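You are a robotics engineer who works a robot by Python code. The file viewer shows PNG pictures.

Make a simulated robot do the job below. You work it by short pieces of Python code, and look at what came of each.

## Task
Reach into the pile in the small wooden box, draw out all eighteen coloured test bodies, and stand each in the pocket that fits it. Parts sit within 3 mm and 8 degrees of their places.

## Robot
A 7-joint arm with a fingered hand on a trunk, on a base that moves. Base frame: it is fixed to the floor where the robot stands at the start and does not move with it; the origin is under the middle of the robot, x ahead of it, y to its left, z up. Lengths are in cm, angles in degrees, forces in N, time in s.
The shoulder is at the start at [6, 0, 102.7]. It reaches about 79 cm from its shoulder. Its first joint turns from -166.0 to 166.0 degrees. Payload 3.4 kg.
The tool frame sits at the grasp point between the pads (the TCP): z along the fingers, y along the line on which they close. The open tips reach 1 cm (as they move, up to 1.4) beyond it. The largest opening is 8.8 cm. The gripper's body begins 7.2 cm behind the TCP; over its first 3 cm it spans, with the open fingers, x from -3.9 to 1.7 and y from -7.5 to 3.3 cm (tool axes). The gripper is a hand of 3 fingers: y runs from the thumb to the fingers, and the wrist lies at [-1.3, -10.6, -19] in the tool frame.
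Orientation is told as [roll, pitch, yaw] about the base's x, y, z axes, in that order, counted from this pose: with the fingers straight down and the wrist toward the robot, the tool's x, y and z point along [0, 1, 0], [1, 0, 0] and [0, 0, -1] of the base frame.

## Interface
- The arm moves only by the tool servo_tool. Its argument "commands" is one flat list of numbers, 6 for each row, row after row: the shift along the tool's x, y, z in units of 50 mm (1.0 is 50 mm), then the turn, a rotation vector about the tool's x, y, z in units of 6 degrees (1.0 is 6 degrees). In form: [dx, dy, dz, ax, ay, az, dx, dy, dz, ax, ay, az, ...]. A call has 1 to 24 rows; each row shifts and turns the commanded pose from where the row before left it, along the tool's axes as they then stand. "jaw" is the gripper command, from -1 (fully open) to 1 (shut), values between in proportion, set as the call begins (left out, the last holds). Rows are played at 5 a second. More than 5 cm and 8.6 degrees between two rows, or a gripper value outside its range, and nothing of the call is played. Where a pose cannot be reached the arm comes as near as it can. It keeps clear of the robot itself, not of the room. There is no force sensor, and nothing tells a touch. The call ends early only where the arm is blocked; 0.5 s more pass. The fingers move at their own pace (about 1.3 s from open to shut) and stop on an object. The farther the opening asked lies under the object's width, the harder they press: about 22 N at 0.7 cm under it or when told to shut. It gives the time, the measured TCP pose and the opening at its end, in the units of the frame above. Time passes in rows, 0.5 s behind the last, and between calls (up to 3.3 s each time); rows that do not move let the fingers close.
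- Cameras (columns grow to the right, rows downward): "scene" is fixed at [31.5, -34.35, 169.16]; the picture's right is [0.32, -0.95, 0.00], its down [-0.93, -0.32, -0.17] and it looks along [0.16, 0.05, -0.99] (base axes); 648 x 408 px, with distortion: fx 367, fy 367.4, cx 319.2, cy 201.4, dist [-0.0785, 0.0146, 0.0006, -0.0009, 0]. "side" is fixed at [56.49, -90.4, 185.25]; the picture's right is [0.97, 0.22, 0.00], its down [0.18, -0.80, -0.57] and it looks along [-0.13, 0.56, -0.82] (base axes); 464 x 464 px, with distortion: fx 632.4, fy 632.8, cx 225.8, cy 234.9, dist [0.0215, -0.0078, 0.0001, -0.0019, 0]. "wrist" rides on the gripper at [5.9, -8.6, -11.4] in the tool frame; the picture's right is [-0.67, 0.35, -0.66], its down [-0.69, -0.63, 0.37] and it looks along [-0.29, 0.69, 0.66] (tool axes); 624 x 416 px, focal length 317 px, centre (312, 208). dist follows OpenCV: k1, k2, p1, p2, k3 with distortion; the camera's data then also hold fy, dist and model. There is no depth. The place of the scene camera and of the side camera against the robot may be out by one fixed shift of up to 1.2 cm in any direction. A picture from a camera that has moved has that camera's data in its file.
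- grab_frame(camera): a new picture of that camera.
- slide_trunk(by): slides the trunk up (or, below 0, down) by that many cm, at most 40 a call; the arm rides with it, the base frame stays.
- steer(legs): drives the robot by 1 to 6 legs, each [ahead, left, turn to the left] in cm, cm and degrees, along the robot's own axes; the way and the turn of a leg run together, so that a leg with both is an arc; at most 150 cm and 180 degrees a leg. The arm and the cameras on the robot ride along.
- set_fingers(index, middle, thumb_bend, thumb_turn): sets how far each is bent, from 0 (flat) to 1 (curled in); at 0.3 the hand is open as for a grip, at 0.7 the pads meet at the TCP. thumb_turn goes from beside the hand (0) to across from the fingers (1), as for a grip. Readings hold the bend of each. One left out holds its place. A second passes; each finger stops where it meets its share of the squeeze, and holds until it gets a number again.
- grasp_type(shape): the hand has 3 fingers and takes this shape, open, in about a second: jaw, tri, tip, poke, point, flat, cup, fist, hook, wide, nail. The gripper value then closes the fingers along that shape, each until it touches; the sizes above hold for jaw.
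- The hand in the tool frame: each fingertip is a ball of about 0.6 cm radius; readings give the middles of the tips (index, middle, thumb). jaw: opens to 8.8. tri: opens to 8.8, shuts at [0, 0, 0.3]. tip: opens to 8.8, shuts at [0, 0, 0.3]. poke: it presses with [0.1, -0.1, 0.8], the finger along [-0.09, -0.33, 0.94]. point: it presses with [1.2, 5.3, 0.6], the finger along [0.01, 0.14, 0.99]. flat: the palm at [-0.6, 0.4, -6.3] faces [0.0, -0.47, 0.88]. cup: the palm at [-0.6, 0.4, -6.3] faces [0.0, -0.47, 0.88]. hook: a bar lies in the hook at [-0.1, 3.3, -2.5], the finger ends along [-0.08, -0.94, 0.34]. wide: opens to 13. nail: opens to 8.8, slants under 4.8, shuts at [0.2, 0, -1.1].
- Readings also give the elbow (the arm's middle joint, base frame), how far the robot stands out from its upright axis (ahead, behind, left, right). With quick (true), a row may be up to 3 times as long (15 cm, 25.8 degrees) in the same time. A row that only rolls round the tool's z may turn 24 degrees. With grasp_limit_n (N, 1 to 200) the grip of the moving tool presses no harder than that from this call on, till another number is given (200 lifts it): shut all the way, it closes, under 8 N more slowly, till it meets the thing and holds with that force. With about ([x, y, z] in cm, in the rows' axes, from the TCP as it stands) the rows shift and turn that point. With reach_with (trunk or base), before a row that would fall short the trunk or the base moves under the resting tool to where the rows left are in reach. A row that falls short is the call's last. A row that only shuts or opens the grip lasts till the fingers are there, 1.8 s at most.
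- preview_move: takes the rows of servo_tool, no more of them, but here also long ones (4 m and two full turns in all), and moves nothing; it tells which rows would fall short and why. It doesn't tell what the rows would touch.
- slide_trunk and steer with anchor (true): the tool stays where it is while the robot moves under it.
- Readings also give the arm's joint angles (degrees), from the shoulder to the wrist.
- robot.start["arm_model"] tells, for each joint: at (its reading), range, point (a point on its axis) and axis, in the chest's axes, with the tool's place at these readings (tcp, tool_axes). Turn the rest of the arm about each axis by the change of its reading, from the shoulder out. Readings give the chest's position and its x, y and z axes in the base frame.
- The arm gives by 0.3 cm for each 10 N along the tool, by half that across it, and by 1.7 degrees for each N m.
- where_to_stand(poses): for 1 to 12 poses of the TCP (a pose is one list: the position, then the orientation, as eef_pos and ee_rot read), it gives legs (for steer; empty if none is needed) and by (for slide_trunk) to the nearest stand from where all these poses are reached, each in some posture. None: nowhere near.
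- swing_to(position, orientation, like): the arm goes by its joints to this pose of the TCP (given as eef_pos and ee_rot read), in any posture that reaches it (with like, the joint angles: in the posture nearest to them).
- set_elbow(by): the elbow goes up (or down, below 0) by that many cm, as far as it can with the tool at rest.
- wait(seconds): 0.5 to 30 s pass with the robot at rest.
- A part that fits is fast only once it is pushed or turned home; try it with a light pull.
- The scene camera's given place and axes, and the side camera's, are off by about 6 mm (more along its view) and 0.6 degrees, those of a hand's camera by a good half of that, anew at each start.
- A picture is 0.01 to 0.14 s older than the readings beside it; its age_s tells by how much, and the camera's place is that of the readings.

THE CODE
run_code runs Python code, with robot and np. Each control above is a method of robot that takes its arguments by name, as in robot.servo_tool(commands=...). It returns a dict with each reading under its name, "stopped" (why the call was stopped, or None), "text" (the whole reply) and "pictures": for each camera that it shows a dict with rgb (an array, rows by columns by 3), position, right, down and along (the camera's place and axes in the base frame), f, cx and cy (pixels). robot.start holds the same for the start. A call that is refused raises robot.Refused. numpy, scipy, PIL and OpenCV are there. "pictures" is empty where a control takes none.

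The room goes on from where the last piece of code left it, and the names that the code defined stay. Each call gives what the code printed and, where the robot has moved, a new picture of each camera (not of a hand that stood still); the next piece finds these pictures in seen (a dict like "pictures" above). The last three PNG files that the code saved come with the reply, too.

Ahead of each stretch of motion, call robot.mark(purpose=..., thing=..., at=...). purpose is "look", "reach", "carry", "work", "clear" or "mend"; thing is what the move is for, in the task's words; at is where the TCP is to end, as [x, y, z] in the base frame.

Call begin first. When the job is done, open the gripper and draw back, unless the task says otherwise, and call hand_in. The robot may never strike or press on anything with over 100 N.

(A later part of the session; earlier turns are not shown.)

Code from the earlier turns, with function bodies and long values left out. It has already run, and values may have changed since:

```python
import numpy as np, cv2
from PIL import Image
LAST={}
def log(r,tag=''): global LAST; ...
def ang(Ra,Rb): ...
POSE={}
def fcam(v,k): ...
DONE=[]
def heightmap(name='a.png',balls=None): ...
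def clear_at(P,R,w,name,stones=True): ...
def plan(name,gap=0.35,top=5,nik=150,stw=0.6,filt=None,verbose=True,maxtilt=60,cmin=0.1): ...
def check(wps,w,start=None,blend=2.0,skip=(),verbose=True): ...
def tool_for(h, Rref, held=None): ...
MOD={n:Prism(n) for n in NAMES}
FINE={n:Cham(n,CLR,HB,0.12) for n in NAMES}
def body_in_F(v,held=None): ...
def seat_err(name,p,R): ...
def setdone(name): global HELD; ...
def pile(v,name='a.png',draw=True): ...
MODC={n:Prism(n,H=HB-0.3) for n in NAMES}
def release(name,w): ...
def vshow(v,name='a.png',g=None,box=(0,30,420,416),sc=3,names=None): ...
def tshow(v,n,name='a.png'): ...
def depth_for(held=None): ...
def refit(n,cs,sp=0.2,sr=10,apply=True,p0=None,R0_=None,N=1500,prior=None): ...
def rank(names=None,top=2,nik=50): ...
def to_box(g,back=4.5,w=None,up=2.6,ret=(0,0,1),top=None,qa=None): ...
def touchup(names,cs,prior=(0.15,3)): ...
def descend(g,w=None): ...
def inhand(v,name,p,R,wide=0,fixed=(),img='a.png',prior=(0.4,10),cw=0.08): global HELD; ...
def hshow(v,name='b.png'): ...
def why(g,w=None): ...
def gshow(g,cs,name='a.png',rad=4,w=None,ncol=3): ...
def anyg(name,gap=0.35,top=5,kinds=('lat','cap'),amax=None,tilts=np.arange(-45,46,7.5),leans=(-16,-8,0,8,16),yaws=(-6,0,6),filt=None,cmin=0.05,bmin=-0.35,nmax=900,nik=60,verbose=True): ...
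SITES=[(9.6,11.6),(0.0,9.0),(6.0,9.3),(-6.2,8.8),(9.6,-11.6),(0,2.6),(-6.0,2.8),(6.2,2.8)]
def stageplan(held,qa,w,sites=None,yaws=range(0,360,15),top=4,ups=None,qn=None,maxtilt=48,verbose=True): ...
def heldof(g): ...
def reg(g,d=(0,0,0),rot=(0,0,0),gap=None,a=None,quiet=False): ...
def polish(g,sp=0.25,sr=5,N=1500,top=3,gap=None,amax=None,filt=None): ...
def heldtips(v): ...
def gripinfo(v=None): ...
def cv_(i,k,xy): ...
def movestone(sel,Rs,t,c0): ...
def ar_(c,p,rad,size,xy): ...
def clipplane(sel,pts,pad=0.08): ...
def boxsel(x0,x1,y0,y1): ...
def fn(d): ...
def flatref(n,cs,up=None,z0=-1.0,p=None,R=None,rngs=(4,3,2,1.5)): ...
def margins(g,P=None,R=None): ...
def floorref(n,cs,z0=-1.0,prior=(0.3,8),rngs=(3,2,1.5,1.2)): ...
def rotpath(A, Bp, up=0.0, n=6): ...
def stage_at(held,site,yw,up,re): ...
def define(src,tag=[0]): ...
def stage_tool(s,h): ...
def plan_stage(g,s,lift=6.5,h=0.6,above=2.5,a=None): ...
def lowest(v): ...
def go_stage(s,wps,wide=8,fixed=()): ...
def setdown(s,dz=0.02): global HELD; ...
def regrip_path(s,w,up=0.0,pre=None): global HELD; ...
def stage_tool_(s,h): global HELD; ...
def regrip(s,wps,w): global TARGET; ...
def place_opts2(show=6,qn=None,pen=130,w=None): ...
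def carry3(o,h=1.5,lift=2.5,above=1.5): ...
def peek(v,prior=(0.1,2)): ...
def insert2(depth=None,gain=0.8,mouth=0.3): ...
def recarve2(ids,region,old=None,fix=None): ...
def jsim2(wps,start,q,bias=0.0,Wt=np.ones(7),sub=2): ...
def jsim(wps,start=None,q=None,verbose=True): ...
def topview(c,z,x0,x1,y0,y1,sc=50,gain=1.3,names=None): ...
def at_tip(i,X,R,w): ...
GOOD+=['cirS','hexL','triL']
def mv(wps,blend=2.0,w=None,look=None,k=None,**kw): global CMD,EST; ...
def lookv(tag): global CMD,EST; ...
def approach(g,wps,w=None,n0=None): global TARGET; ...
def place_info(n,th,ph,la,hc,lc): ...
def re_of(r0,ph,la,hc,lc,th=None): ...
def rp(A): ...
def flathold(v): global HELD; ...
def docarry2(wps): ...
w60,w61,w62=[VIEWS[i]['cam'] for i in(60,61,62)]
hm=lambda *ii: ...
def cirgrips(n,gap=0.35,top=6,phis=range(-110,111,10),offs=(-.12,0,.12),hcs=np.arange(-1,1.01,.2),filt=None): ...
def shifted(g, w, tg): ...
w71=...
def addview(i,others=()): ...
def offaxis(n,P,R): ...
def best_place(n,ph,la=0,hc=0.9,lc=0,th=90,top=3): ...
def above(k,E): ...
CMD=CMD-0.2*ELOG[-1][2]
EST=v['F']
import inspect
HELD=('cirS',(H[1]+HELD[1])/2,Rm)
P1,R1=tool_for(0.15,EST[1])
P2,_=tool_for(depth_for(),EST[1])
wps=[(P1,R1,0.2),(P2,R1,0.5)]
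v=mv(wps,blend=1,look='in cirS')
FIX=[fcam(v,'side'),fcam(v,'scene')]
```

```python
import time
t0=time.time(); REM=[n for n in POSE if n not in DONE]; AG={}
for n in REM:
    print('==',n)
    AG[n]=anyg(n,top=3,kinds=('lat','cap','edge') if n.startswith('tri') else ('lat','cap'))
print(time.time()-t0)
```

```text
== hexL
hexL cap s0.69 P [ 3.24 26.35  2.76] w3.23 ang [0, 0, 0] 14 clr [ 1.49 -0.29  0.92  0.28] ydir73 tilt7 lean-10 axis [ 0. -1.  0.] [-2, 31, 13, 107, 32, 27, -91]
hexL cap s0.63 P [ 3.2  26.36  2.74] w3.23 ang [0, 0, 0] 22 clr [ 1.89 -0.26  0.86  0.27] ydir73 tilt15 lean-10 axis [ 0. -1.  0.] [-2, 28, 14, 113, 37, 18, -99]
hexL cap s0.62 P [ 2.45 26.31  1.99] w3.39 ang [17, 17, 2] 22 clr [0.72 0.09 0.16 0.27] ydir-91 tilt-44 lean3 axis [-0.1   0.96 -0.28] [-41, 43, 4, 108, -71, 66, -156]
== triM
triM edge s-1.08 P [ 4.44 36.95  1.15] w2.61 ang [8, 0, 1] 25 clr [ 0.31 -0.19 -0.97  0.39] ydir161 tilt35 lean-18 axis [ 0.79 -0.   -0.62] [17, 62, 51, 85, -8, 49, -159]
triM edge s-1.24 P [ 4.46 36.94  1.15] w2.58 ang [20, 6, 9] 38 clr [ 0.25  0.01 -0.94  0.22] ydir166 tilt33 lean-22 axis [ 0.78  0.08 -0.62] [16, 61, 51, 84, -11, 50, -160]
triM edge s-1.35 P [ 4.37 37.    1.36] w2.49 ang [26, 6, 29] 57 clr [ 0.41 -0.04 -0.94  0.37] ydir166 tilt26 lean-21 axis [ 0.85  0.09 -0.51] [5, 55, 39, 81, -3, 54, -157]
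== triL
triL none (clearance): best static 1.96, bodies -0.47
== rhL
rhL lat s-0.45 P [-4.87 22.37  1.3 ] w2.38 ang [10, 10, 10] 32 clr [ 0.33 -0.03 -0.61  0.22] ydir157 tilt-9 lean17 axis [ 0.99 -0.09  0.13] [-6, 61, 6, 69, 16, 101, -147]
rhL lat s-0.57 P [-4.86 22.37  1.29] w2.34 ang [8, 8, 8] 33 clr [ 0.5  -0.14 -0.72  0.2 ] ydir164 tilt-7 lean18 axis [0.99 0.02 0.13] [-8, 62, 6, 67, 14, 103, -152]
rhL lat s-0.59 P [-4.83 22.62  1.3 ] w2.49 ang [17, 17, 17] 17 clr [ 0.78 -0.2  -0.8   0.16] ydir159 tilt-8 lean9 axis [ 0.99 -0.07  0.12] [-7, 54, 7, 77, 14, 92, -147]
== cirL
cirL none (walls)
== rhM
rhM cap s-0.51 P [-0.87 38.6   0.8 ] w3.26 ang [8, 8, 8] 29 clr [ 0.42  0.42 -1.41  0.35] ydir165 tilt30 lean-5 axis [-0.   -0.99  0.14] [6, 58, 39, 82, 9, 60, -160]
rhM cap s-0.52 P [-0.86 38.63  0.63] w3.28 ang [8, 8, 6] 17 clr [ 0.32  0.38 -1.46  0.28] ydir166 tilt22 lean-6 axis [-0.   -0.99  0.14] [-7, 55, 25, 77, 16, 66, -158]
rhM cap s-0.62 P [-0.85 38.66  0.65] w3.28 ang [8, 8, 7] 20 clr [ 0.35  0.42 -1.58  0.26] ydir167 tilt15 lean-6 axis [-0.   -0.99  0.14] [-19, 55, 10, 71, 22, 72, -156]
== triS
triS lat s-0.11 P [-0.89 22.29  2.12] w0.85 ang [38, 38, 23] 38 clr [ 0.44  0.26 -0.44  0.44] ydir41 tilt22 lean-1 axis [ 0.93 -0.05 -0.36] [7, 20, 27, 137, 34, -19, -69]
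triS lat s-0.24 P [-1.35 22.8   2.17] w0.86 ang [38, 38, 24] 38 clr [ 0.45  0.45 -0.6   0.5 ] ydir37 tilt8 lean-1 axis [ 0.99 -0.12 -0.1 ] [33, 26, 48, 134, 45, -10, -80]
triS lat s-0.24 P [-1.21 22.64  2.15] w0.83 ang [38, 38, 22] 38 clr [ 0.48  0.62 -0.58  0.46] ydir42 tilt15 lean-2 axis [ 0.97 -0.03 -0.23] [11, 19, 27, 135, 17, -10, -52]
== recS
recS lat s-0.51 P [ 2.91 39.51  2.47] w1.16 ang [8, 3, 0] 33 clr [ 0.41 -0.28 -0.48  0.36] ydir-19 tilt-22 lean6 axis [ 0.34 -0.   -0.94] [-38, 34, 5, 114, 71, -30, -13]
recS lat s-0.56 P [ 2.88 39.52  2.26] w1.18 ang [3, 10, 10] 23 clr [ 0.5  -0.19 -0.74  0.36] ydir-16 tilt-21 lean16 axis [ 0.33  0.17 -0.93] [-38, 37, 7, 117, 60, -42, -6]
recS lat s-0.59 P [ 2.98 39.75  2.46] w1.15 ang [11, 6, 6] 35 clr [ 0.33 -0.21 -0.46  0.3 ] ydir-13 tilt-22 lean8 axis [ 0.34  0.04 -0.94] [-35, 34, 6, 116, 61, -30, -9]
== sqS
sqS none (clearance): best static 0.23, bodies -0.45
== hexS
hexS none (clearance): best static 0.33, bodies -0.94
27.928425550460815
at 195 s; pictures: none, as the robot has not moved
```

```python
g=AG['hexL'][0]; margins(g); why(g)
print(SITES)
t0=time.time(); SS=stageplan(heldof(g),g['qa'],g['w'],top=8); print(time.time()-t0)
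```

```text
w3.23 ang [0. 0. 0.] margin +x-x+z-z [0.6 0.4 1.  0.3] balls in body [[1.3, -1.02, -2.22], [0.07, -1.71, -2.22], [0.87, -1.24, 2.22]] dy 0.00
   static 1.49 back 0.0 sphere 12 [ 5.26 30.61  4.94];   bodies -0.29 back 0.0 sphere 1 [ 4.86 28.52  2.16];   self 0.14 back 0.0 sphere 2 [ 2.5  23.87  2.93];   stones 0.92 back 0.0 sphere 0 [ 3.48 28.8   1.98]; a [-0.08  0.2   0.98]
[(9.6, 11.6), (0.0, 9.0), (6.0, 9.3), (-6.2, 8.8), (9.6, -11.6), (0, 2.6), (-6.0, 2.8), (6.2, 2.8)]
638 (9.6, -11.6) yaw 180 up -60 c2.4 tip2.44 ydir -0>90>6 G [6.0, 50.0, 0.0, 1.1, -0.45] ang [6, 10] tip0.32 c0.8 pc0.4 [36, 40, 3, 93, 51, 24, -76] [66, 76, 35, 57, 35, 78, -159] [43, 58, -5, 82, 68, 74, -74]
651 (9.6, -11.6) yaw 165 up -60 c2.5 tip2.44 ydir -15>75>6 G [6.0, 60.0, 0.0, 0.9, -0.45] ang [6, 6] tip0.32 c0.9 pc0.3 [17, 39, -16, 97, 67, 20, -70] [54, 63, 11, 70, 60, 74, -159] [46, 65, -2, 74, 68, 81, -69]
661 (-6.0, 2.8) yaw 300 up -60 c0.4 tip2.44 ydir 120>30>114 G [-126.0, -35.0, 0.0, 1.1, 0.6] ang [6, 14] tip0.60 c0.2 pc0.3 [33, 37, 12, 99, 15, 76, -148] [55, 61, 10, 92, 54, 88, -103] [79, 71, 60, 83, -11, 69, -155]
721 (9.6, 11.6) yaw 180 up -60 c2.5 tip2.44 ydir -0>90>6 G [6.0, 60.0, 0.0, 0.9, -0.45] ang [6, 6] tip0.32 c0.4 pc0.3 [3, 28, 1, 113, 45, 2, -45] [63, 65, 50, 98, 35, 43, -154] [46, 65, -2, 74, 68, 81, -69]
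787 (9.6, 11.6) yaw 150 up -60 c2.5 tip2.44 ydir -30>60>6 G [6.0, 50.0, 0.0, 1.1, -0.45] ang [6, 10] tip0.32 c0.8 pc0.4 [-9, 30, -3, 111, -67, 20, 99] [13, 39, 0, 127, 136, 62, 152] [43, 58, -5, 82, 68, 74, -74]
788 (9.6, 11.6) yaw 135 up -60 c1.7 tip2.44 ydir -45>45>-108 G [12.0, 45.0, 0.0, 1.1, -0.3] ang [12, 12] tip0.43 c0.8 pc0.9 [2, 33, 14, 106, 110, -38, -69] [0, 36, 0, 132, -8, -58, -44] [4, 35, 0, 127, 75, -49, 37]
816 (9.6, -11.6) yaw 135 up -60 c2.5 tip2.44 ydir -45>45>6 G [6.0, 60.0, 0.0, 0.9, -0.45] ang [6, 6] tip0.32 c0.5 pc0.3 [-20, 54, -57, 99, 74, 23, -27] [-1, 68, -55, 102, 133, 89, -160] [39, 66, -13, 74, 76, 86, -70]
831 (9.6, 11.6) yaw 75 up -60 c1.0 tip2.44 ydir -105>-15>54 G [-186.0, -50.0, 0.0, 0.9, 0.3] ang [6, 7] tip0.32 c0.8 pc0.2 [-9, 52, 5, 71, 142, -79, -46] [17, 43, 0, 124, -38, -61, 47] [35, 32, 0, 131, -53, -48, -47]
21.223945140838623
at 195 s; pictures: none, as the robot has not moved
```

```python
define('''
def gopt(g,sp=0.3,sr=7,N=1500,iters=3,top=3,gaps=((0.18,0.5),(0.35,0.35),(0.5,0.18),(0.18,0.18)),mg=0.35,a0=15,stw=1.0,bw=1.5,filt=None,dirs=(0,0.5,1),seed=0,offw=0.1,smin=0.4):
    n=g['name']; m=MODC[n]; p,Rb=POSE[n]; g=reg(g,quiet=True); rs=np.random.default_rng(seed); o0=np.array([-0.1,0,0.29]); Ms=(g['P']+g['R']@o0)[None]; Rs=g['R'][None]; pool=None
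    for it in range(iters):
        i=rs.integers(len(Ms),size=N); f=0.6**it; M=Ms[i]+rs.normal(0,sp*f,(N,3)); R=Rs[i]@Rot.from_rotvec(rs.normal(0,1,(N,3))*np.radians(sr*f)).as_matrix(); M[:len(Ms)]=Ms; R[:len(Ms)]=Rs
        Rbb=Rb.T@R; Pb,w,a,C,y=contacts(m,(M-R@o0-p)@Rb,Rbb); P=Pb@Rb.T+p; k=(a.max(1)<a0+25)&(np.abs(y[:,0]-y[:,1])<0.45)&(w>0.6)&(np.linalg.norm(P+R@WR-SHF,axis=1)<55.5)
        if filt is not None: k&=filt(P,R)
        P,R,Rbb,Pb,w,a,C,y=[x[k] for x in(P,R,Rbb,Pb,w,a,C,y)]; aw=a.max(1); am=a.max(1)
        for dx in([1,0,0],[-1,0,0],[0,0,1],[0,0,-1.2]):
            aw=np.maximum(aw,contacts(m,Pb+Rbb@(np.array(dx)*mg),Rbb)[2].max(1)); am=np.maximum(am,contacts(m,Pb+Rbb@(np.array(dx)*mg/2),Rbb)[2].max(1))
        H0=hands(w); s0=(psdf(MOD[n],place_hand(Pb,Rbb,H0))-H0[...,3])[:,3:].min(1); best=None
        for gi,(gf,gt) in enumerate(gaps):
            W=w+gf+gt; Po=P+R[:,:,1]*(gf-gt)/2; Hs=hands(W)[:,:NF]; c0=np.c_[np.array(clear_at(Po,R,W,n)).T,np.full(len(P),9.)]
            for fd in dirs:
                ad=-R[:,:,2]*(1-fd)+fd*np.array([0,0,1.]); ad/=np.linalg.norm(ad,axis=1,keepdims=True); c=c0.copy()
                for s in(.7,1.5,2.7,4.5):
                    c[:,:3]=np.minimum(c[:,:3],np.array(clear_at(Po+ad*s,R,W,n)).T); c[:,3]=np.minimum(c[:,3],(psdf(MOD[n],(place_hand(Po+ad*s,R,Hs)-p)@Rb)-Hs[...,3]).min(1))
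                sc=np.minimum(c[:,0],smin)*2+np.minimum(c[:,1],0.2)*bw+np.minimum(c[:,2],0.15)*stw+np.minimum(c[:,3],0.15)*1.5+0.15*(gf+gt)
                if best is None: best=[sc,ad,c,np.full(len(P),gi)]
                else: k=sc>best[0]; best[0][k]=sc[k]; best[1][k]=ad[k]; best[2][k]=c[k]; best[3][k]=gi
        off=np.linalg.norm((C.mean(1)@Rb.T)[:,:2]-(np.einsum('ki,ki->k',C.mean(1),Rbb[:,:,1])[:,None]*R[:,:,1])[:,:2],axis=1)
        sc=best[0]-a.max(1)/70-np.clip(am-a0,0,99)/70-np.clip(aw-a0,0,99)/110-off*offw-np.clip(-s0,0,9)*2-np.abs(y[:,0]-y[:,1])*0.3
        o=np.argsort(-sc); Ms=(P+R@o0)[o[:20]]; Rs=R[o[:20]]
    E=dict(P=P,R=R,w=w,an=a,aw=aw,C=C,a=best[1],clr=best[2],score=sc); out=[]
    for j in o[:top]:
        h=dict(g); gf,gt=gaps[best[3][j]]; h.update(mkg(n,E,j,(gf+gt)/2,g['kind'])); h['gaps']=(gf,gt); h['qa']=ikbest(h['P'],h['R'])[0]; print((gf,gt),end=' '); pa(h); out.append(h)
    return out
''')
t0=time.time(); G1=gopt(AG['hexL'][0],sp=0.4,sr=9); margins(G1[0]); G2=gopt(AG['hexL'][2],sp=0.4,sr=9); margins(G2[0]); print(time.time()-t0)
```

```text
(0.18, 0.5) hexL cap s0.91 P [ 2.93 26.41  2.57] w3.24 ang [1, 1, 1] 18 clr [ 1.84 -0.18  0.67  0.17] ydir73 tilt8 lean-9 axis [-0.01 -1.   -0.01] [-1, 31, 13, 109, 34, 26, -93]
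(0.18, 0.5) hexL cap s0.89 P [ 2.91 26.39  2.49] w3.24 ang [2, 2, 2] 18 clr [ 2.02 -0.16  0.64  0.14] ydir73 tilt10 lean-8 axis [-0.01 -1.   -0.04] [0, 30, 14, 112, 41, 22, -102]
(0.18, 0.5) hexL cap s0.88 P [ 2.99 26.34  2.49] w3.26 ang [5, 5, 5] 22 clr [ 1.95 -0.14  0.78  0.18] ydir75 tilt8 lean-5 axis [ 0.01 -1.   -0.09] [3, 31, 15, 110, 46, 26, -108]
w3.24 ang [1. 1. 1.] margin +x-x+z-z [0.3 0.8 1.  0.4] balls in body [[1.52, -0.76, -2.22], [0.29, -1.45, -2.22], [1.1, -0.93, 2.22]] dy -0.01
(0.5, 0.18) hexL cap s0.99 P [ 3.61 26.13  2.64] w3.27 ang [6, 6, 6] 26 clr [ 0.75 -0.05  0.36  0.2 ] ydir-105 tilt-45 lean4 axis [ 0.05  0.99 -0.09] [-35, 51, 11, 93, -64, 80, -158]
(0.5, 0.18) hexL cap s0.98 P [ 3.12 26.25  2.51] w3.27 ang [7, 7, 7] 20 clr [ 0.51 -0.08  0.42  0.16] ydir-102 tilt-46 lean5 axis [ 0.01  0.99 -0.12] [-45, 49, -1, 97, -60, 73, -158]
(0.5, 0.18) hexL cap s0.97 P [ 3.27 26.22  2.56] w3.27 ang [6, 6, 6] 24 clr [ 0.43 -0.07  0.37  0.19] ydir-104 tilt-42 lean4 axis [ 0.03  0.99 -0.1 ] [-25, 52, 23, 94, -70, 85, -158]
w3.27 ang [6. 6. 6.] margin +x-x+z-z [0.3 1.  1.  0.3] balls in body [[-0.06, -1.71, 2.22], [0.53, -0.43, 2.22], [0.42, -1.63, -2.22]] dy -0.06
56.0479793548584
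at 195 s; pictures: none, as the robot has not moved
```

```python
g=G1[0]; gf,gt=g['gaps']; W=g['w']+gf+gt; gs=shifted(g,W,gt); print(W,gs['P']-g['P'])
check([(EST[0]+[0,0,2.6],EST[1],1)],2.8); check([(EST[0]+[0,0,2.6],EST[1],1)],W)
wps=to_box(gs,w=W)
```

```text
3.916542889209616 [-0.05 -0.15  0.03]
{'static': '0.37@0/20 s1', 'bodies': '0.35@0/20 s2', 'stones': '21.02@0/20 s0'}
{'static': '0.39@0/20 s1', 'bodies': '0.89@0/20 s2', 'stones': '21.42@0/20 s0'}
transit up,d4,pw (16, 10, 1.4) clear 1.6 len 29 zmax 11.0
{'static': '0.51@0/80 s1', 'bodies': '0.89@0/80 s2', 'stones': '4.68@79/80 s1'}
jsim step 8 travel [50, 44, 27, 20, 54, 26, 20] end [16, 27, 34, 109, 11, 28, -71] margin 26 |q6|min 28 arm clr 2.0 elbow [-24.   9.  45.]
every row is in reach
at 195 s; pictures: scene, wrist, side
```

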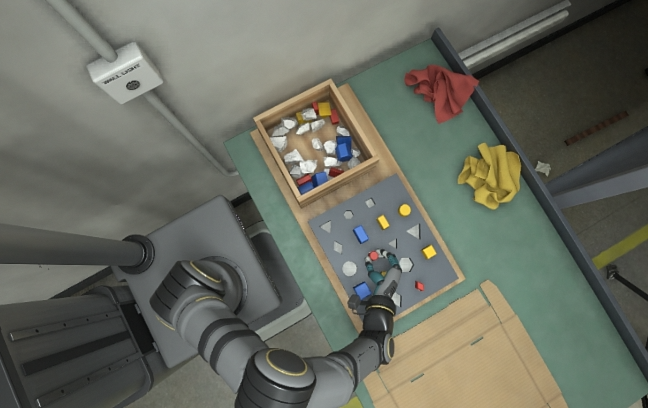

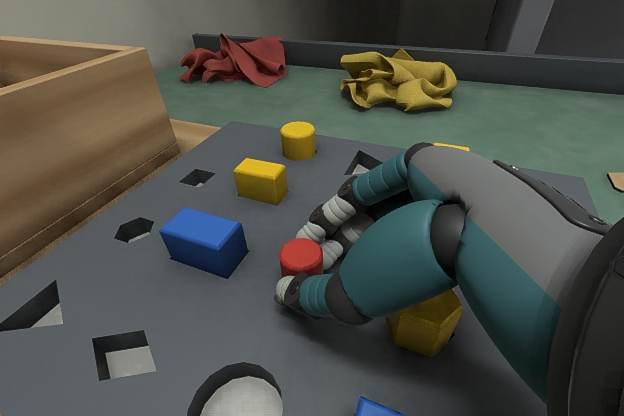

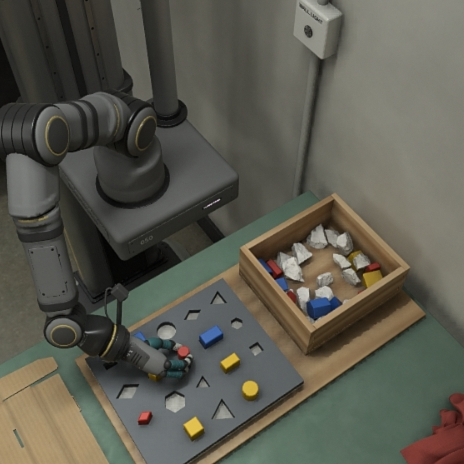

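```python
GOOD=[n for n in GOOD if n!='hexL']
release('cirS',W); v=approach(gs,wps)
```

```text
open 3.92 196.5
rows 16 t 200.4 at [ 2.43 27.37  7.06] err [-0.08  0.24  0.06] deg 0.41 w 3.92 q [12, 27, 31, 108, 14, 29, -73]
loc n=267/319 F [ 2.49 27.36  7.2 ] vs reading [ 0.01 -0.03  0.03] sd [0.02 0.01 0.01]
view 81 true-est [-0.03  0.22  0.2 ] true-CMD [-0.01  0.2   0.2 ]
at 200 s; pictures: scene, wrist, side
```

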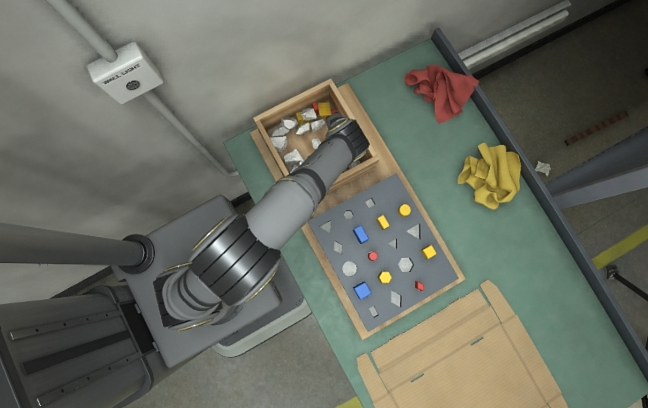

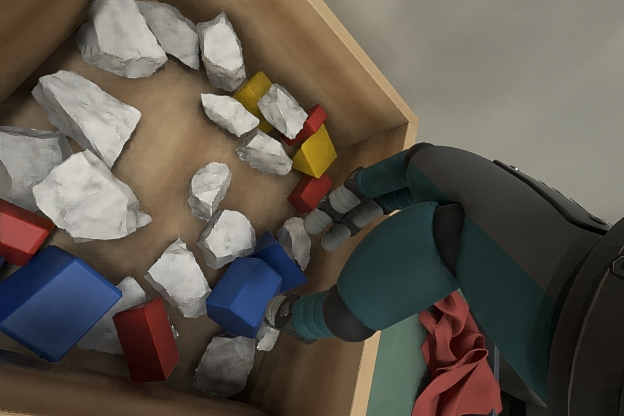

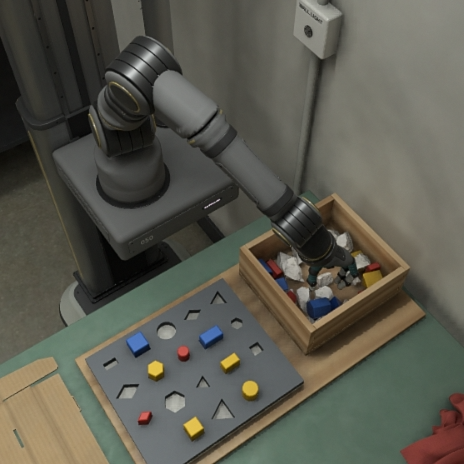

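```python
w81=v['cam']
touchup(['hexL','triL','triS','rhL','triM','recS','sqS','rhM'],[w81,w71]+FIX,prior=(0.15,4))
vshow(v,g=gs,box=(0,40,400,410),sc=3.4)
```

```text
hexL [ 0.    0.01 -0.14] 0.6 [(221, 281), (140, 160), (147, 281), (241, 281)] zmin -1.15
triL [ 0.01 -0.02  0.03] 1.3 [(114, 289), (35, 163), (45, 289), (98, 285)] zmin -1.00
triS [-0.   -0.   -0.01] 0.4 [(138, 194), (132, 141), (35, 202), (79, 194)] zmin 0.37
rhL [-0.    0.    0.03] 0.5 [(89, 127), (125, 157), (42, 245), (98, 239)] zmin -1.01
triM [-0.01 -0.01  0.  ] 0.2 [(145, 173), (80, 87), (96, 170), (135, 170)] zmin -1.01
recS [-0.23 -0.01  0.05] 7.2 [(90, 191), (81, 128), (74, 193), (67, 193)] zmin -1.10
sqS [ 0.1   0.08 -0.18] 0.7 [(119, 193), (0, 0), (0, 191), (80, 193)] zmin -1.22
rhM [-0.    0.02  0.01] 3.7 [(49, 141), (15, 205), (44, 205), (39, 205)] zmin -1.08
at 200 s; pictures: a.png
```

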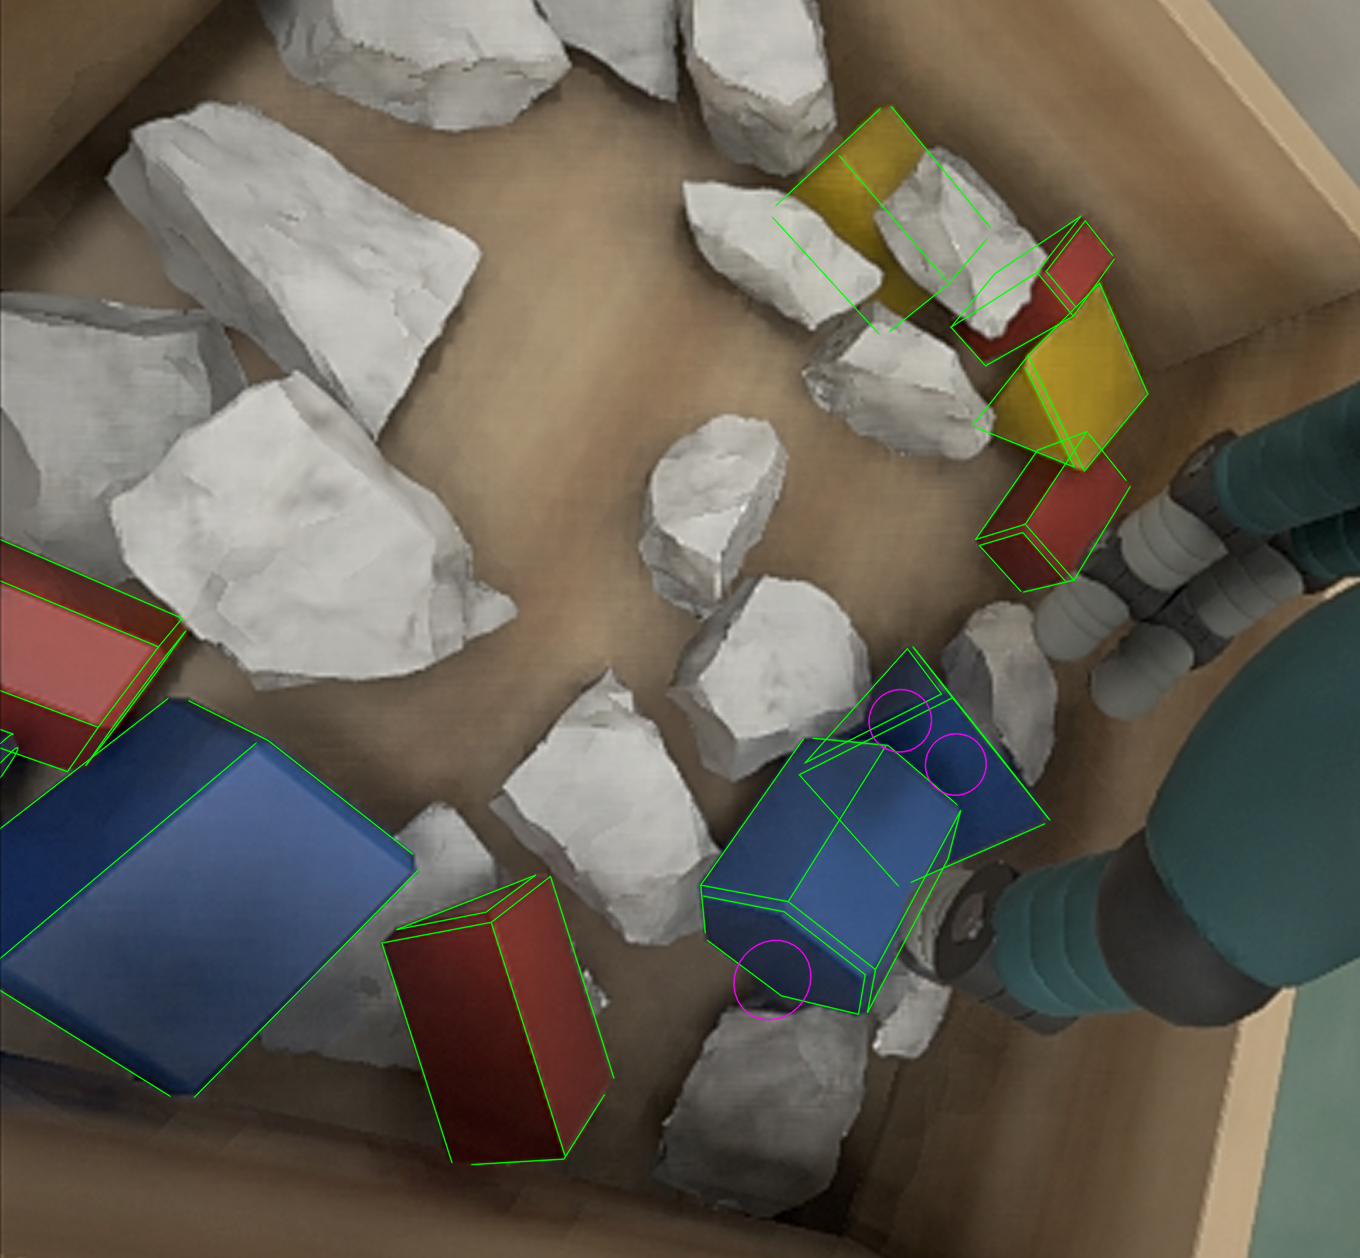

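```python
for n in ['hexL','sqS','recS','triM','triL']:
    try: floorref(n,[w81]+FIX)
    except Exception as e: print(n,e)
```

```text
hexL [ 3.44 25.9   1.01] moved [-0.08 -0.03  0.12] 1.2 [ 0.35 -0.93  0.15] [(229, 281), (188, 281), (237, 279)]
sqS [ 6.21 35.86 -0.06] moved [-0.12 -0.12  0.21] 0.4 [0.   1.   0.01] [(118, 193), (0, 191), (72, 193)]
recS [ 2.93 39.91  0.79] moved [-0.06 -0.03  0.07] 2.2 [0. 0. 1.] [(100, 191), (72, 193), (67, 193)]
triM [ 4.63 38.47  0.76] moved [ 0.01  0.01 -0.01] 0.8 [-0.74 -0.68  0.01] [(145, 173), (95, 170), (135, 170)]
triL [ 5.27 28.86  0.13] moved [ 0.01  0.   -0.01] 0.8 [ 0.86  0.51 -0.  ] [(114, 289), (45, 289), (95, 285)]
at 200 s; pictures: none, as the robot has not moved
```

```python
addview(81); heightmap('b.png')
g=gopt(g,sp=0.15,sr=2.5,N=700,iters=2,gaps=((0.18,0.5),))[0]; margins(g); gs=shifted(g,3.92,3.92-g['w']-0.2); why(gs,3.92); print(ang(gs['R'],EST[1]))
gshow(gs,[w81]+FIX,w=3.92)
```

```text
(0.18, 0.5) hexL cap s1.03 P [ 2.79 26.33  2.51] w3.25 ang [4, 4, 4] 25 clr [ 2.2  -0.02  0.76  0.19] ydir74 tilt10 lean-4 axis [-0.   -1.   -0.07] [3, 30, 15, 113, 51, 24, -112]
(0.18, 0.5) hexL cap s1.03 P [ 2.81 26.33  2.51] w3.24 ang [3, 3, 3] 23 clr [ 2.27 -0.05  0.69  0.15] ydir74 tilt11 lean-6 axis [ 0.01 -1.   -0.04] [2, 29, 15, 113, 47, 22, -110]
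(0.18, 0.5) hexL cap s1.02 P [ 2.77 26.36  2.55] w3.23 ang [0, 0, 0] 23 clr [ 2.14 -0.07  0.65  0.16] ydir74 tilt10 lean-8 axis [ 0. -1. -0.] [0, 30, 14, 111, 39, 23, -99]
w3.25 ang [4. 4. 4.] margin +x-x+z-z [0.3 0.8 1.  0.3] balls in body [[1.6, -0.79, -2.22], [0.4, -1.53, -2.22], [1.03, -0.74, 2.22]] dy -0.01
   static 2.19 back 0.0 sphere 12 [ 4.56 30.28  5.18];   bodies -0.04 back 0.0 sphere 1 [ 4.37 28.43  2.22];   self 0.03 back 0.0 sphere 0 [ 3.01 28.71  1.96];   stones 0.76 back 0.0 sphere 0 [ 3.01 28.71  1.96]; a [-0.14  0.12  0.98]
6.017562945514933
at 200 s; pictures: b.png, a.png
```

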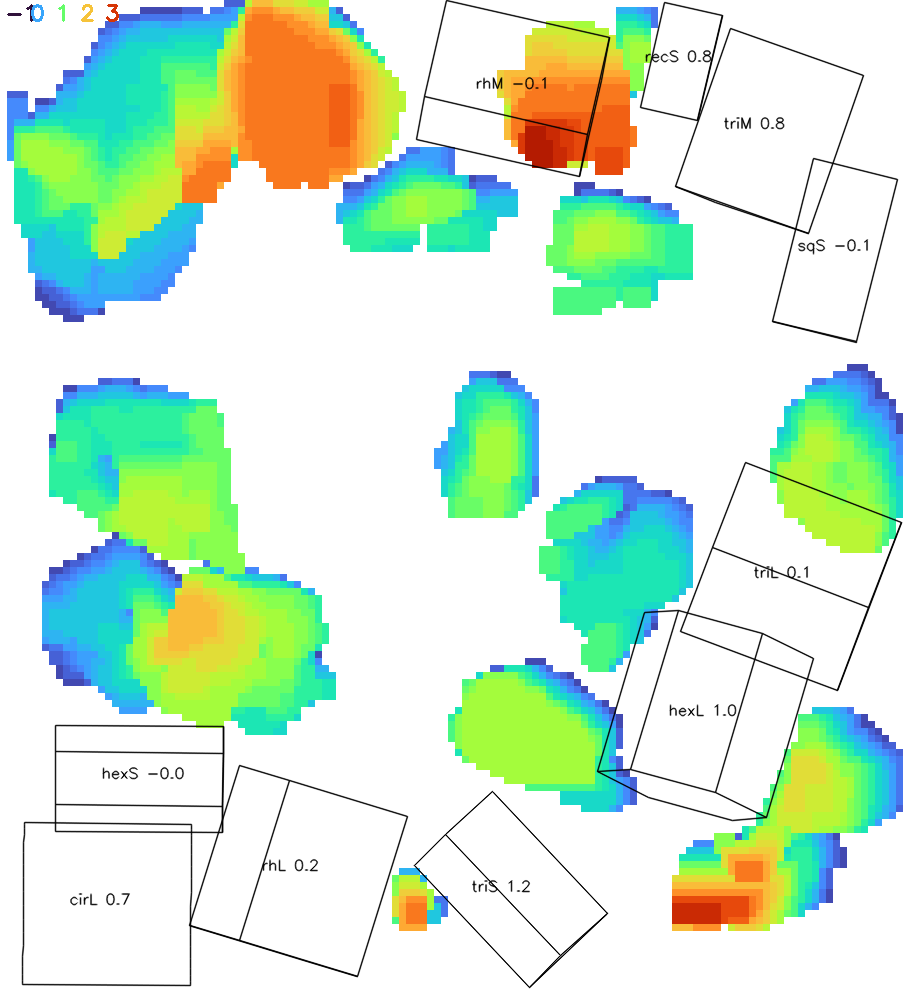

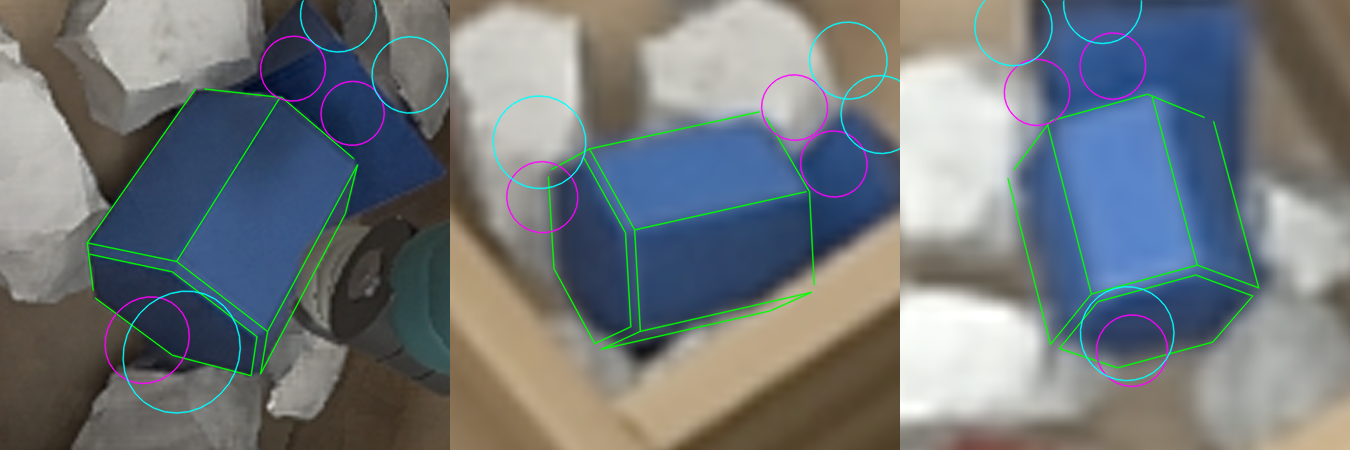

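```python
for M_ in (MOD,FINE,MODC):
    m=M_['hexL']; print(len(m.V),m.V[:,2].min(),m.V[:,2].max(),sorted(set(np.round(np.linalg.norm(m.V[:,:2],axis=1),2))),sorted(set(np.round(m.V[:,2],2))),m.N[:m.n,:2].round(2).tolist(), m.h[:m.n])
for dz in (0,0.1,0.2,0.3,0.4):
    for dx in (-0.2,0,0.2):
        h=reg(g,d=(dx,0,dz),quiet=True); hs=shifted(h,3.92,3.92-h['w']-0.15); c=clear_at(hs['P'][None],hs['R'][None],np.array([3.92]),'hexL'); m=MODC['hexL']
        print(dz,dx,'edge dist',(m.h[:m.n]-h['C'][:,:2]@m.N[:m.n,:2].T).min(1),'ang',h['an'].round(),'clr',np.ravel(c))
```

```text
12 -1.795 1.795 [np.float64(1.9)] [np.float64(-1.8), np.float64(1.8)] [[0.5, 0.87], [-0.5, 0.87], [-1.0, -0.0], [-0.5, -0.87], [0.5, -0.87], [1.0, -0.0]] [1.65 1.65 1.65 1.65 1.65 1.65]
24 -1.795 1.795 [np.float64(1.77), np.float64(1.9)] [np.float64(-1.8), np.float64(-1.67), np.float64(1.67), np.float64(1.8)] [[0.35, 0.61], [-0.35, 0.61], [-0.71, 0.0], [-0.35, -0.61], [0.35, -0.61], [0.71, -0.0]] [2.35 2.35 2.35 2.35 2.35 2.35]
12 -1.645 1.645 [np.float64(1.9)] [np.float64(-1.64), np.float64(1.64)] [[0.5, 0.87], [-0.5, 0.87], [-1.0, -0.0], [-0.5, -0.87], [0.5, -0.87], [1.0, -0.0]] [1.65 1.65 1.65 1.65 1.65 1.65]
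0 -0.2 edge dist [0.16 0.13 0.49] ang [4. 4. 4.] clr [ 2.02 -0.16  0.81]
0 0 edge dist [0.05 0.13 0.5 ] ang [4. 4. 4.] clr [ 2.21 -0.02  0.77]
0 0.2 edge dist [-0.12  0.13  0.45] ang [11.  4.  4.] clr [2.35 0.01 0.72]
0.1 -0.2 edge dist [0.26 0.23 0.59] ang [4. 4. 4.] clr [ 2.01 -0.23  0.75]
0.1 0 edge dist [0.1  0.23 0.6 ] ang [4. 4. 4.] clr [ 2.2  -0.08  0.67]
0.1 0.2 edge dist [-0.07  0.23  0.5 ] ang [6. 4. 4.] clr [ 2.25 -0.03  0.62]
0.2 -0.2 edge dist [0.32 0.33 0.69] ang [4. 4. 4.] clr [ 1.99 -0.3   0.66]
0.2 0 edge dist [0.15 0.33 0.7 ] ang [4. 4. 4.] clr [ 2.18 -0.13  0.58]
0.2 0.2 edge dist [-0.02  0.33  0.55] ang [4. 4. 4.] clr [ 2.16 -0.07  0.52]
0.3 -0.2 edge dist [0.38 0.43 0.79] ang [4. 4. 4.] clr [ 1.98 -0.35  0.57]
0.3 0 edge dist [0.2  0.43 0.77] ang [4. 4. 4.] clr [ 2.09 -0.16  0.48]
0.3 0.2 edge dist [0.03 0.43 0.6 ] ang [4. 4. 4.] clr [ 2.06 -0.11  0.43]
0.4 -0.2 edge dist [0.43 0.53 0.89] ang [4. 4. 4.] clr [ 1.97 -0.38  0.48]
0.4 0 edge dist [0.25 0.53 0.82] ang [4. 4. 4.] clr [ 1.99 -0.18  0.39]
0.4 0.2 edge dist [0.08 0.53 0.65] ang [4. 4. 4.] clr [ 1.96 -0.14  0.33]
at 200 s; pictures: none, as the robot has not moved
```

```python
g=reg(g,d=(-0.03,0,0.28)); gs=shifted(g,3.92,3.92-g['w']-0.15); why(gs,3.92)
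v=descend(gs); margins(g,*EST)
```

```text
hexL cap s0.60 P [ 2.86 26.27  2.24] w3.25 ang [4, 4, 4] 4 clr [ 2.09 -0.27  0.51  0.14] ydir74 tilt10 lean-4 axis [-0.   -1.   -0.07] [3, 30, 15, 113, 51, 24, -112]
   static 2.12 back 0.0 sphere 0 [ 3.06 28.6   1.7 ];   bodies -0.18 back 0.0 sphere 3 [ 3.13 29.66  2.42];   self -0.04 back 0.6 sphere 0 [ 2.97 28.67  2.29];   stones 0.51 back 0.0 sphere 0 [ 3.06 28.6   1.7 ]; a [-0.14  0.12  0.98]
{'static': '2.12@19/20 s0', 'bodies': '-0.18@19/20 s3', 'stones': '0.51@19/20 s0'}
rows 4 t 201.9 at [ 2.79 26.04  2.38] err [-0.02 -0.05  0.13] deg 0.74 w 3.85 q [25, 36, 40, 113, 19, 17, -89]
loc n=203/262 F [ 2.72 26.01  2.46] vs reading [ 0.03 -0.04  0.07] sd [0.01 0.01 0.01]
view 82 true-est [-0.09 -0.08  0.21] true-CMD [-0.09 -0.01  0.28]
off plan [ 0.03 -0.11 -0.21] 0.7 deg
tips [[0.48, 2.6, 0.29], [-0.88, 2.34, 0.19], [0.07, -2.64, 0.24]]
w3.25 ang [5. 5. 5.] margin +x-x+z-z [0.3 0.8 1.  0.4] balls in body [[1.56, -0.76, -2.22], [0.36, -1.5, -2.22], [0.99, -0.66, 2.22]] dy -0.01
at 202 s; pictures: scene, wrist, side, a.png
```

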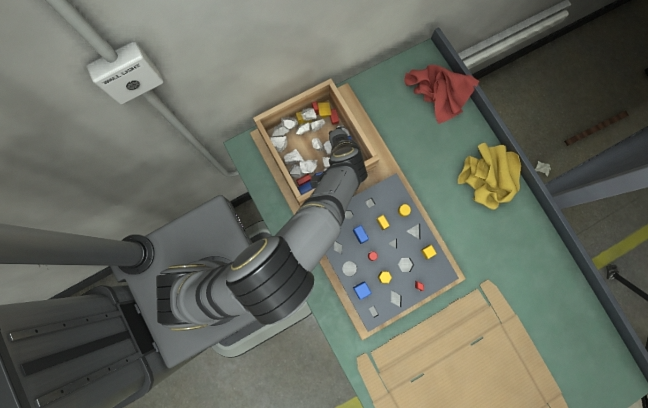

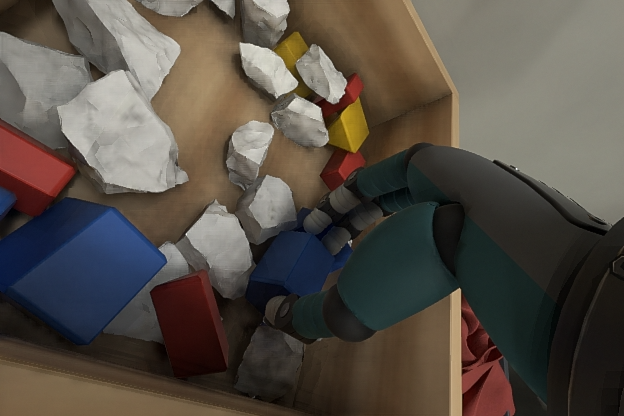

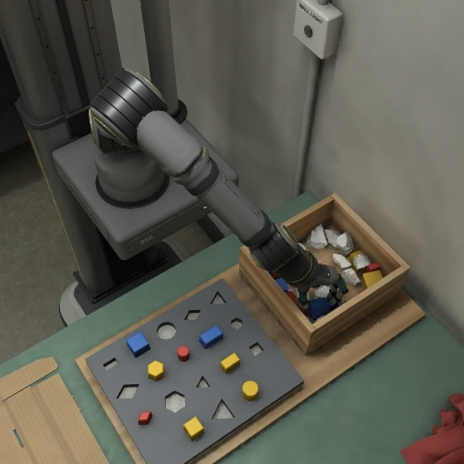

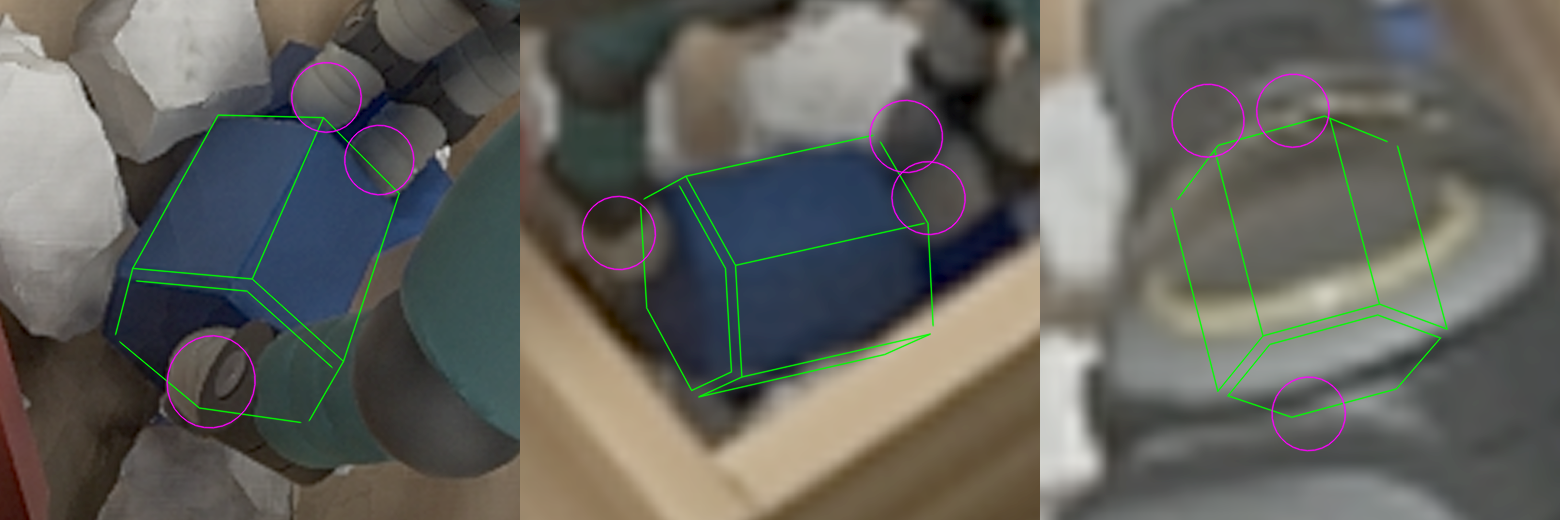

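```python
cs=[v['cam'],fcam(v,'side')]
refit('hexL',cs,0.25,6); refit('triL',cs,0.2,6,apply=False)
margins(g,*EST); m=MODC['hexL']; p,Rb=POSE['hexL']; T=(heldtips(v) if False else np.array(LAST['fingertips']))@EST[1].T+EST[0]; Tb=(T-p)@Rb; print(Tb,(m.h[:m.n]-Tb[:,:2]@m.N[:m.n,:2].T).min(1))
tshow(v,'hexL')
```

```text
hexL 25.6 at [ 3.3  25.78  0.95] moved [-0.14 -0.12 -0.05] axis [-0.32 -0.94  0.08] [(116, 226), (118, 281)] zmin -0.95
triL -24.3 at [ 4.86 28.45  0.56] moved [-0.41 -0.41  0.42] axis [-0.71  0.58 -0.4 ] [(18, 110), (12, 297)] zmin -1.31
w3.23 ang [3. 3. 3.] margin +x-x+z-z [0.4 0.8 1.  0.4] balls in body [[1.52, -0.66, -2.22], [0.32, -1.41, -2.22], [0.89, -0.92, 2.22]] dy 0.06
[[ 1.51 -0.68 -2.5 ]
 [ 0.39 -1.47 -2.29]
 [ 0.93 -0.96  2.72]] [0.14 0.18 0.35]
tips [[0.48, 2.6, 0.29], [-0.88, 2.34, 0.19], [0.07, -2.64, 0.24]]
at 202 s; pictures: a.png
```

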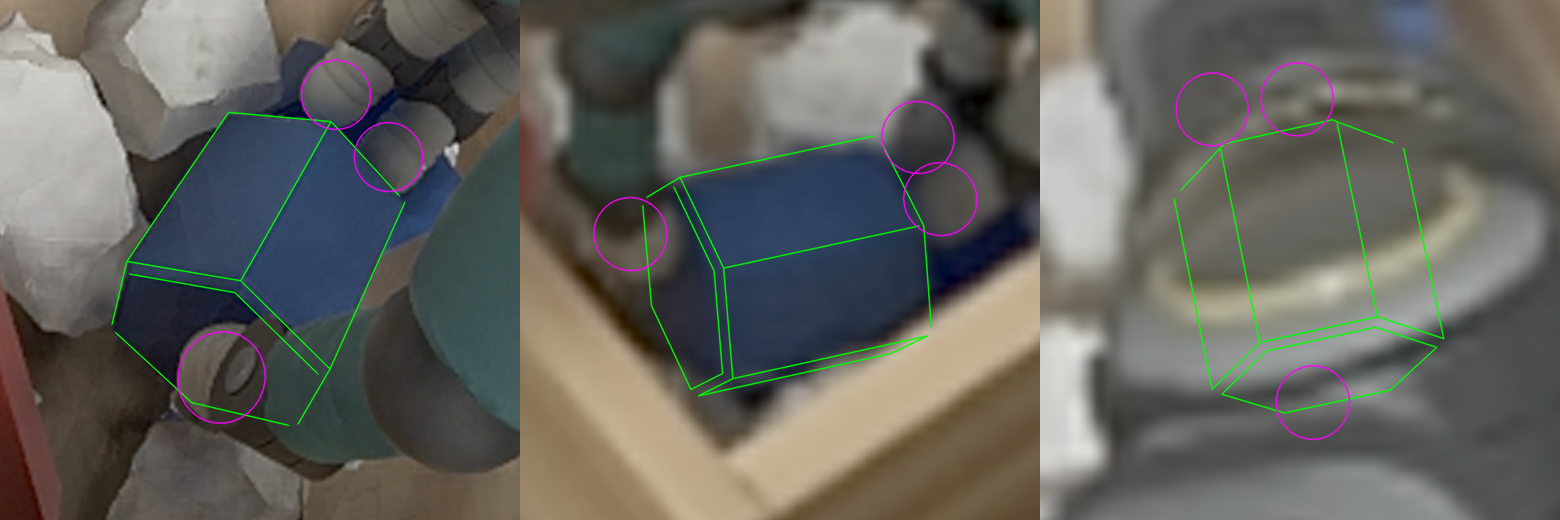

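```python
ax=POSE['hexL'][1][:,2]*np.sign(-POSE['hexL'][1][1,2]); ax[2]=0
tgt=EST[0]+ax*0.27+np.array([0.06,0,-0.45]); print(tgt-EST[0],tgt-CMD[0])
v=mv([(tgt,gs['R'],0.5)],blend=0.1,look='at hexL'); cs=[v['cam'],fcam(v,'side')]
refit('hexL',cs,0.2,5)
margins(g,*EST); p,Rb=POSE['hexL']; T=np.array(LAST['fingertips'])@EST[1].T+EST[0]; Tb=(T-p)@Rb; print(Tb,(m.h[:m.n]-Tb[:,:2]@m.N[:m.n,:2].T).min(1))
tshow(v,'hexL')
```

```text
[-0.03 -0.25 -0.45] [-0.12 22.95 -0.79]
rows 2 t 202.9 at [ 2.76 25.85  2.46] err [0.07 0.09 0.45] deg 1.06 w 3.9 q [26, 37, 40, 113, 19, 17, -90]
loc n=212/265 F [ 2.71 25.79  2.36] vs reading [ 0.04  0.   -0.04] sd [0.01 0.01 0.01]
view 83 true-est [-0.05 -0.06 -0.1 ] true-CMD [-0.07  0.02  0.62]
hexL 14.0 at [ 3.3  25.78  0.93] moved [ 0.    0.01 -0.02] axis [-0.34 -0.94  0.09] [(111, 227), (101, 281)] zmin -0.98
w3.23 ang [4. 4. 4.] margin +x-x+z-z [0.4 0.9 1.  0.5] balls in body [[1.49, -0.61, -2.22], [0.29, -1.36, -2.22], [0.75, -0.83, 2.22]] dy 0.08
[[ 1.47 -0.63 -2.26]
 [ 0.31 -1.33 -2.23]
 [ 0.77 -0.86  2.94]] [0.18 0.34 0.52]
tips [[0.48, 2.6, 0.29], [-0.87, 2.49, 0.29], [0.07, -2.64, 0.24]]
at 203 s; pictures: scene, wrist, side, a.png
```

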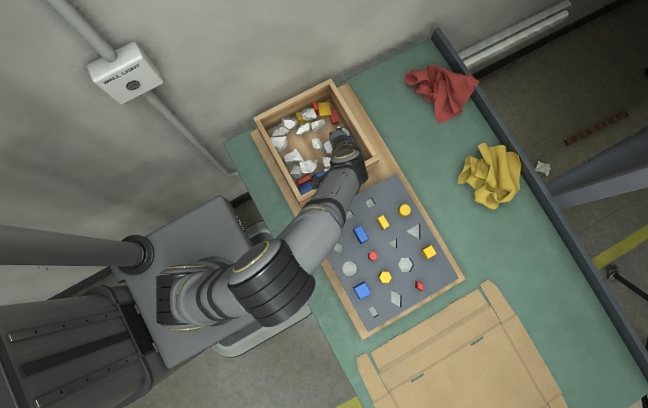

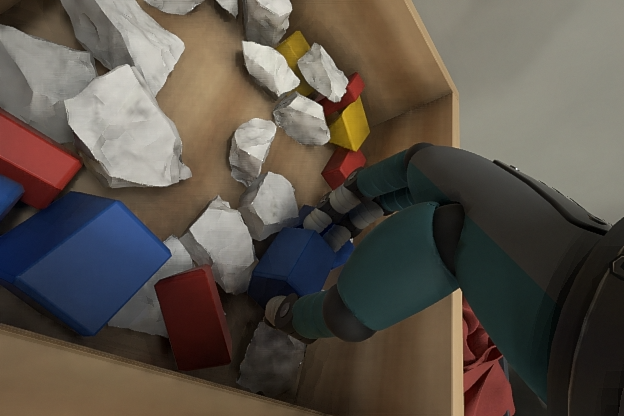

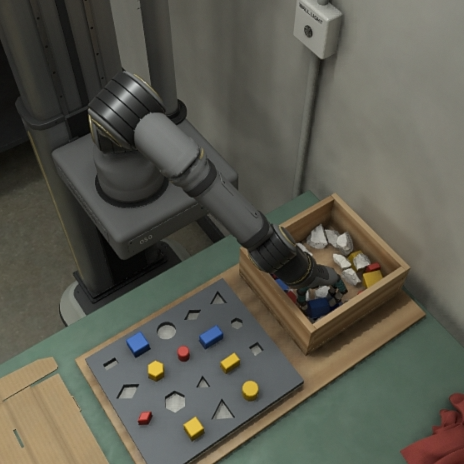

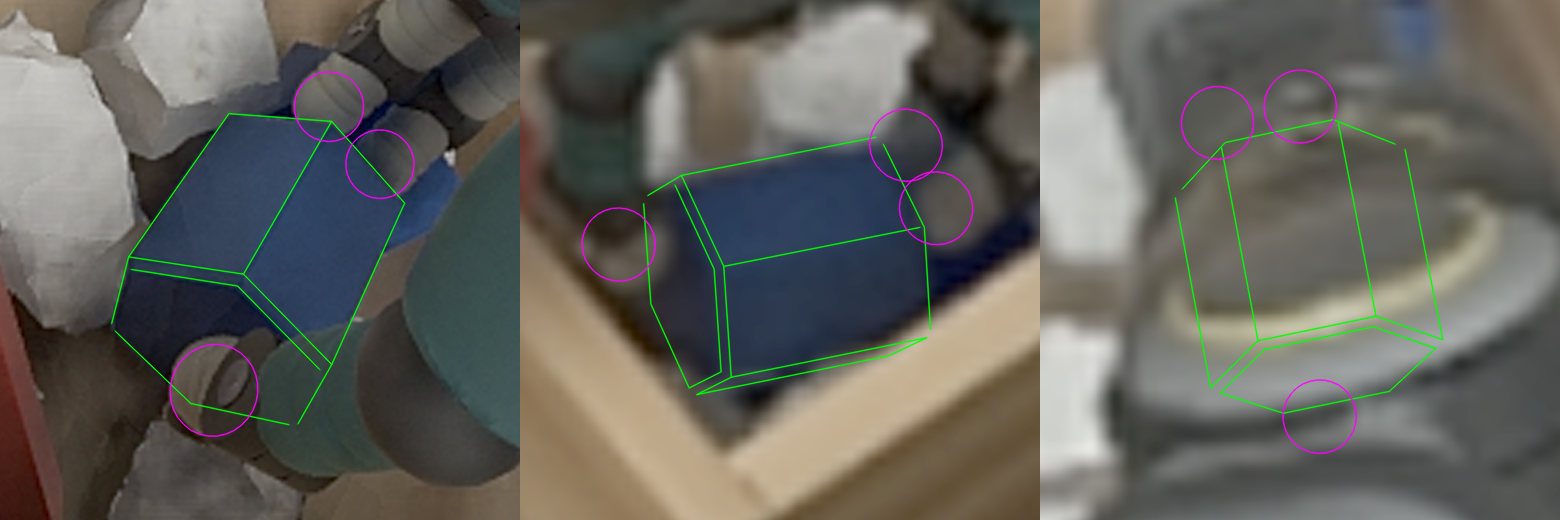

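```python
d=np.array([0,0.0,0.3]); row=np.r_[EST[1].T@d/5,0,0,0]
r=log(robot.servo_tool(commands=[float(x) for x in row]+[0.]*6,jaw=1,grasp_limit_n=8)); CMD=CMD+d
print(r['time'],r['width'],r['fingertips'],r['bend']); v=lookv('grip')
n='hexL'; p,R=POSE[n]; inhand(v,n,EST[1].T@(p-EST[0]),EST[1].T@R,wide=8,cw=0.15,prior=(0.25,10),fixed=['side']); gripinfo(v)
Tb=(np.array(LAST['fingertips'])-HELD[1])@HELD[2]; print((m.h[:m.n]-Tb[:,:2]@m.N[:m.n,:2].T).min(1))
```

```text
204.0 3.34 [[0.52, 2.21, 0.31], [-0.85, 2.21, 0.25], [-0.03, -2.33, 0.1]] [0.55, 0.55, 0.56, 1.0]
loc n=194/267 F [ 2.77 25.92  2.45] vs reading [ 0.04 -0.09  0.01] sd [0.01 0.01 0.01]
view 84 true-est [0.06 0.14 0.09] true-CMD [-0.01  0.16  0.41]
inhand [-0.28  0.13  1.5 ] shift [ 0.    0.02 -0.09] rot [-0.64  0.98 -1.26] [(143, 227), (117, 281)] gaps [-0.05  0.01  0.08]
tips in body [[1.4, -0.6, -2.33], [0.23, -1.36, -2.38], [0.8, -0.94, 2.46]] axis in tool [ 0.04 -1.   -0.02] tips [[0.52, 2.21, 0.31], [-0.85, 2.21, 0.25], [-0.03, -2.33, 0.1]]
[0.25 0.34 0.31]
at 204 s; pictures: scene, wrist, side, a.png
```

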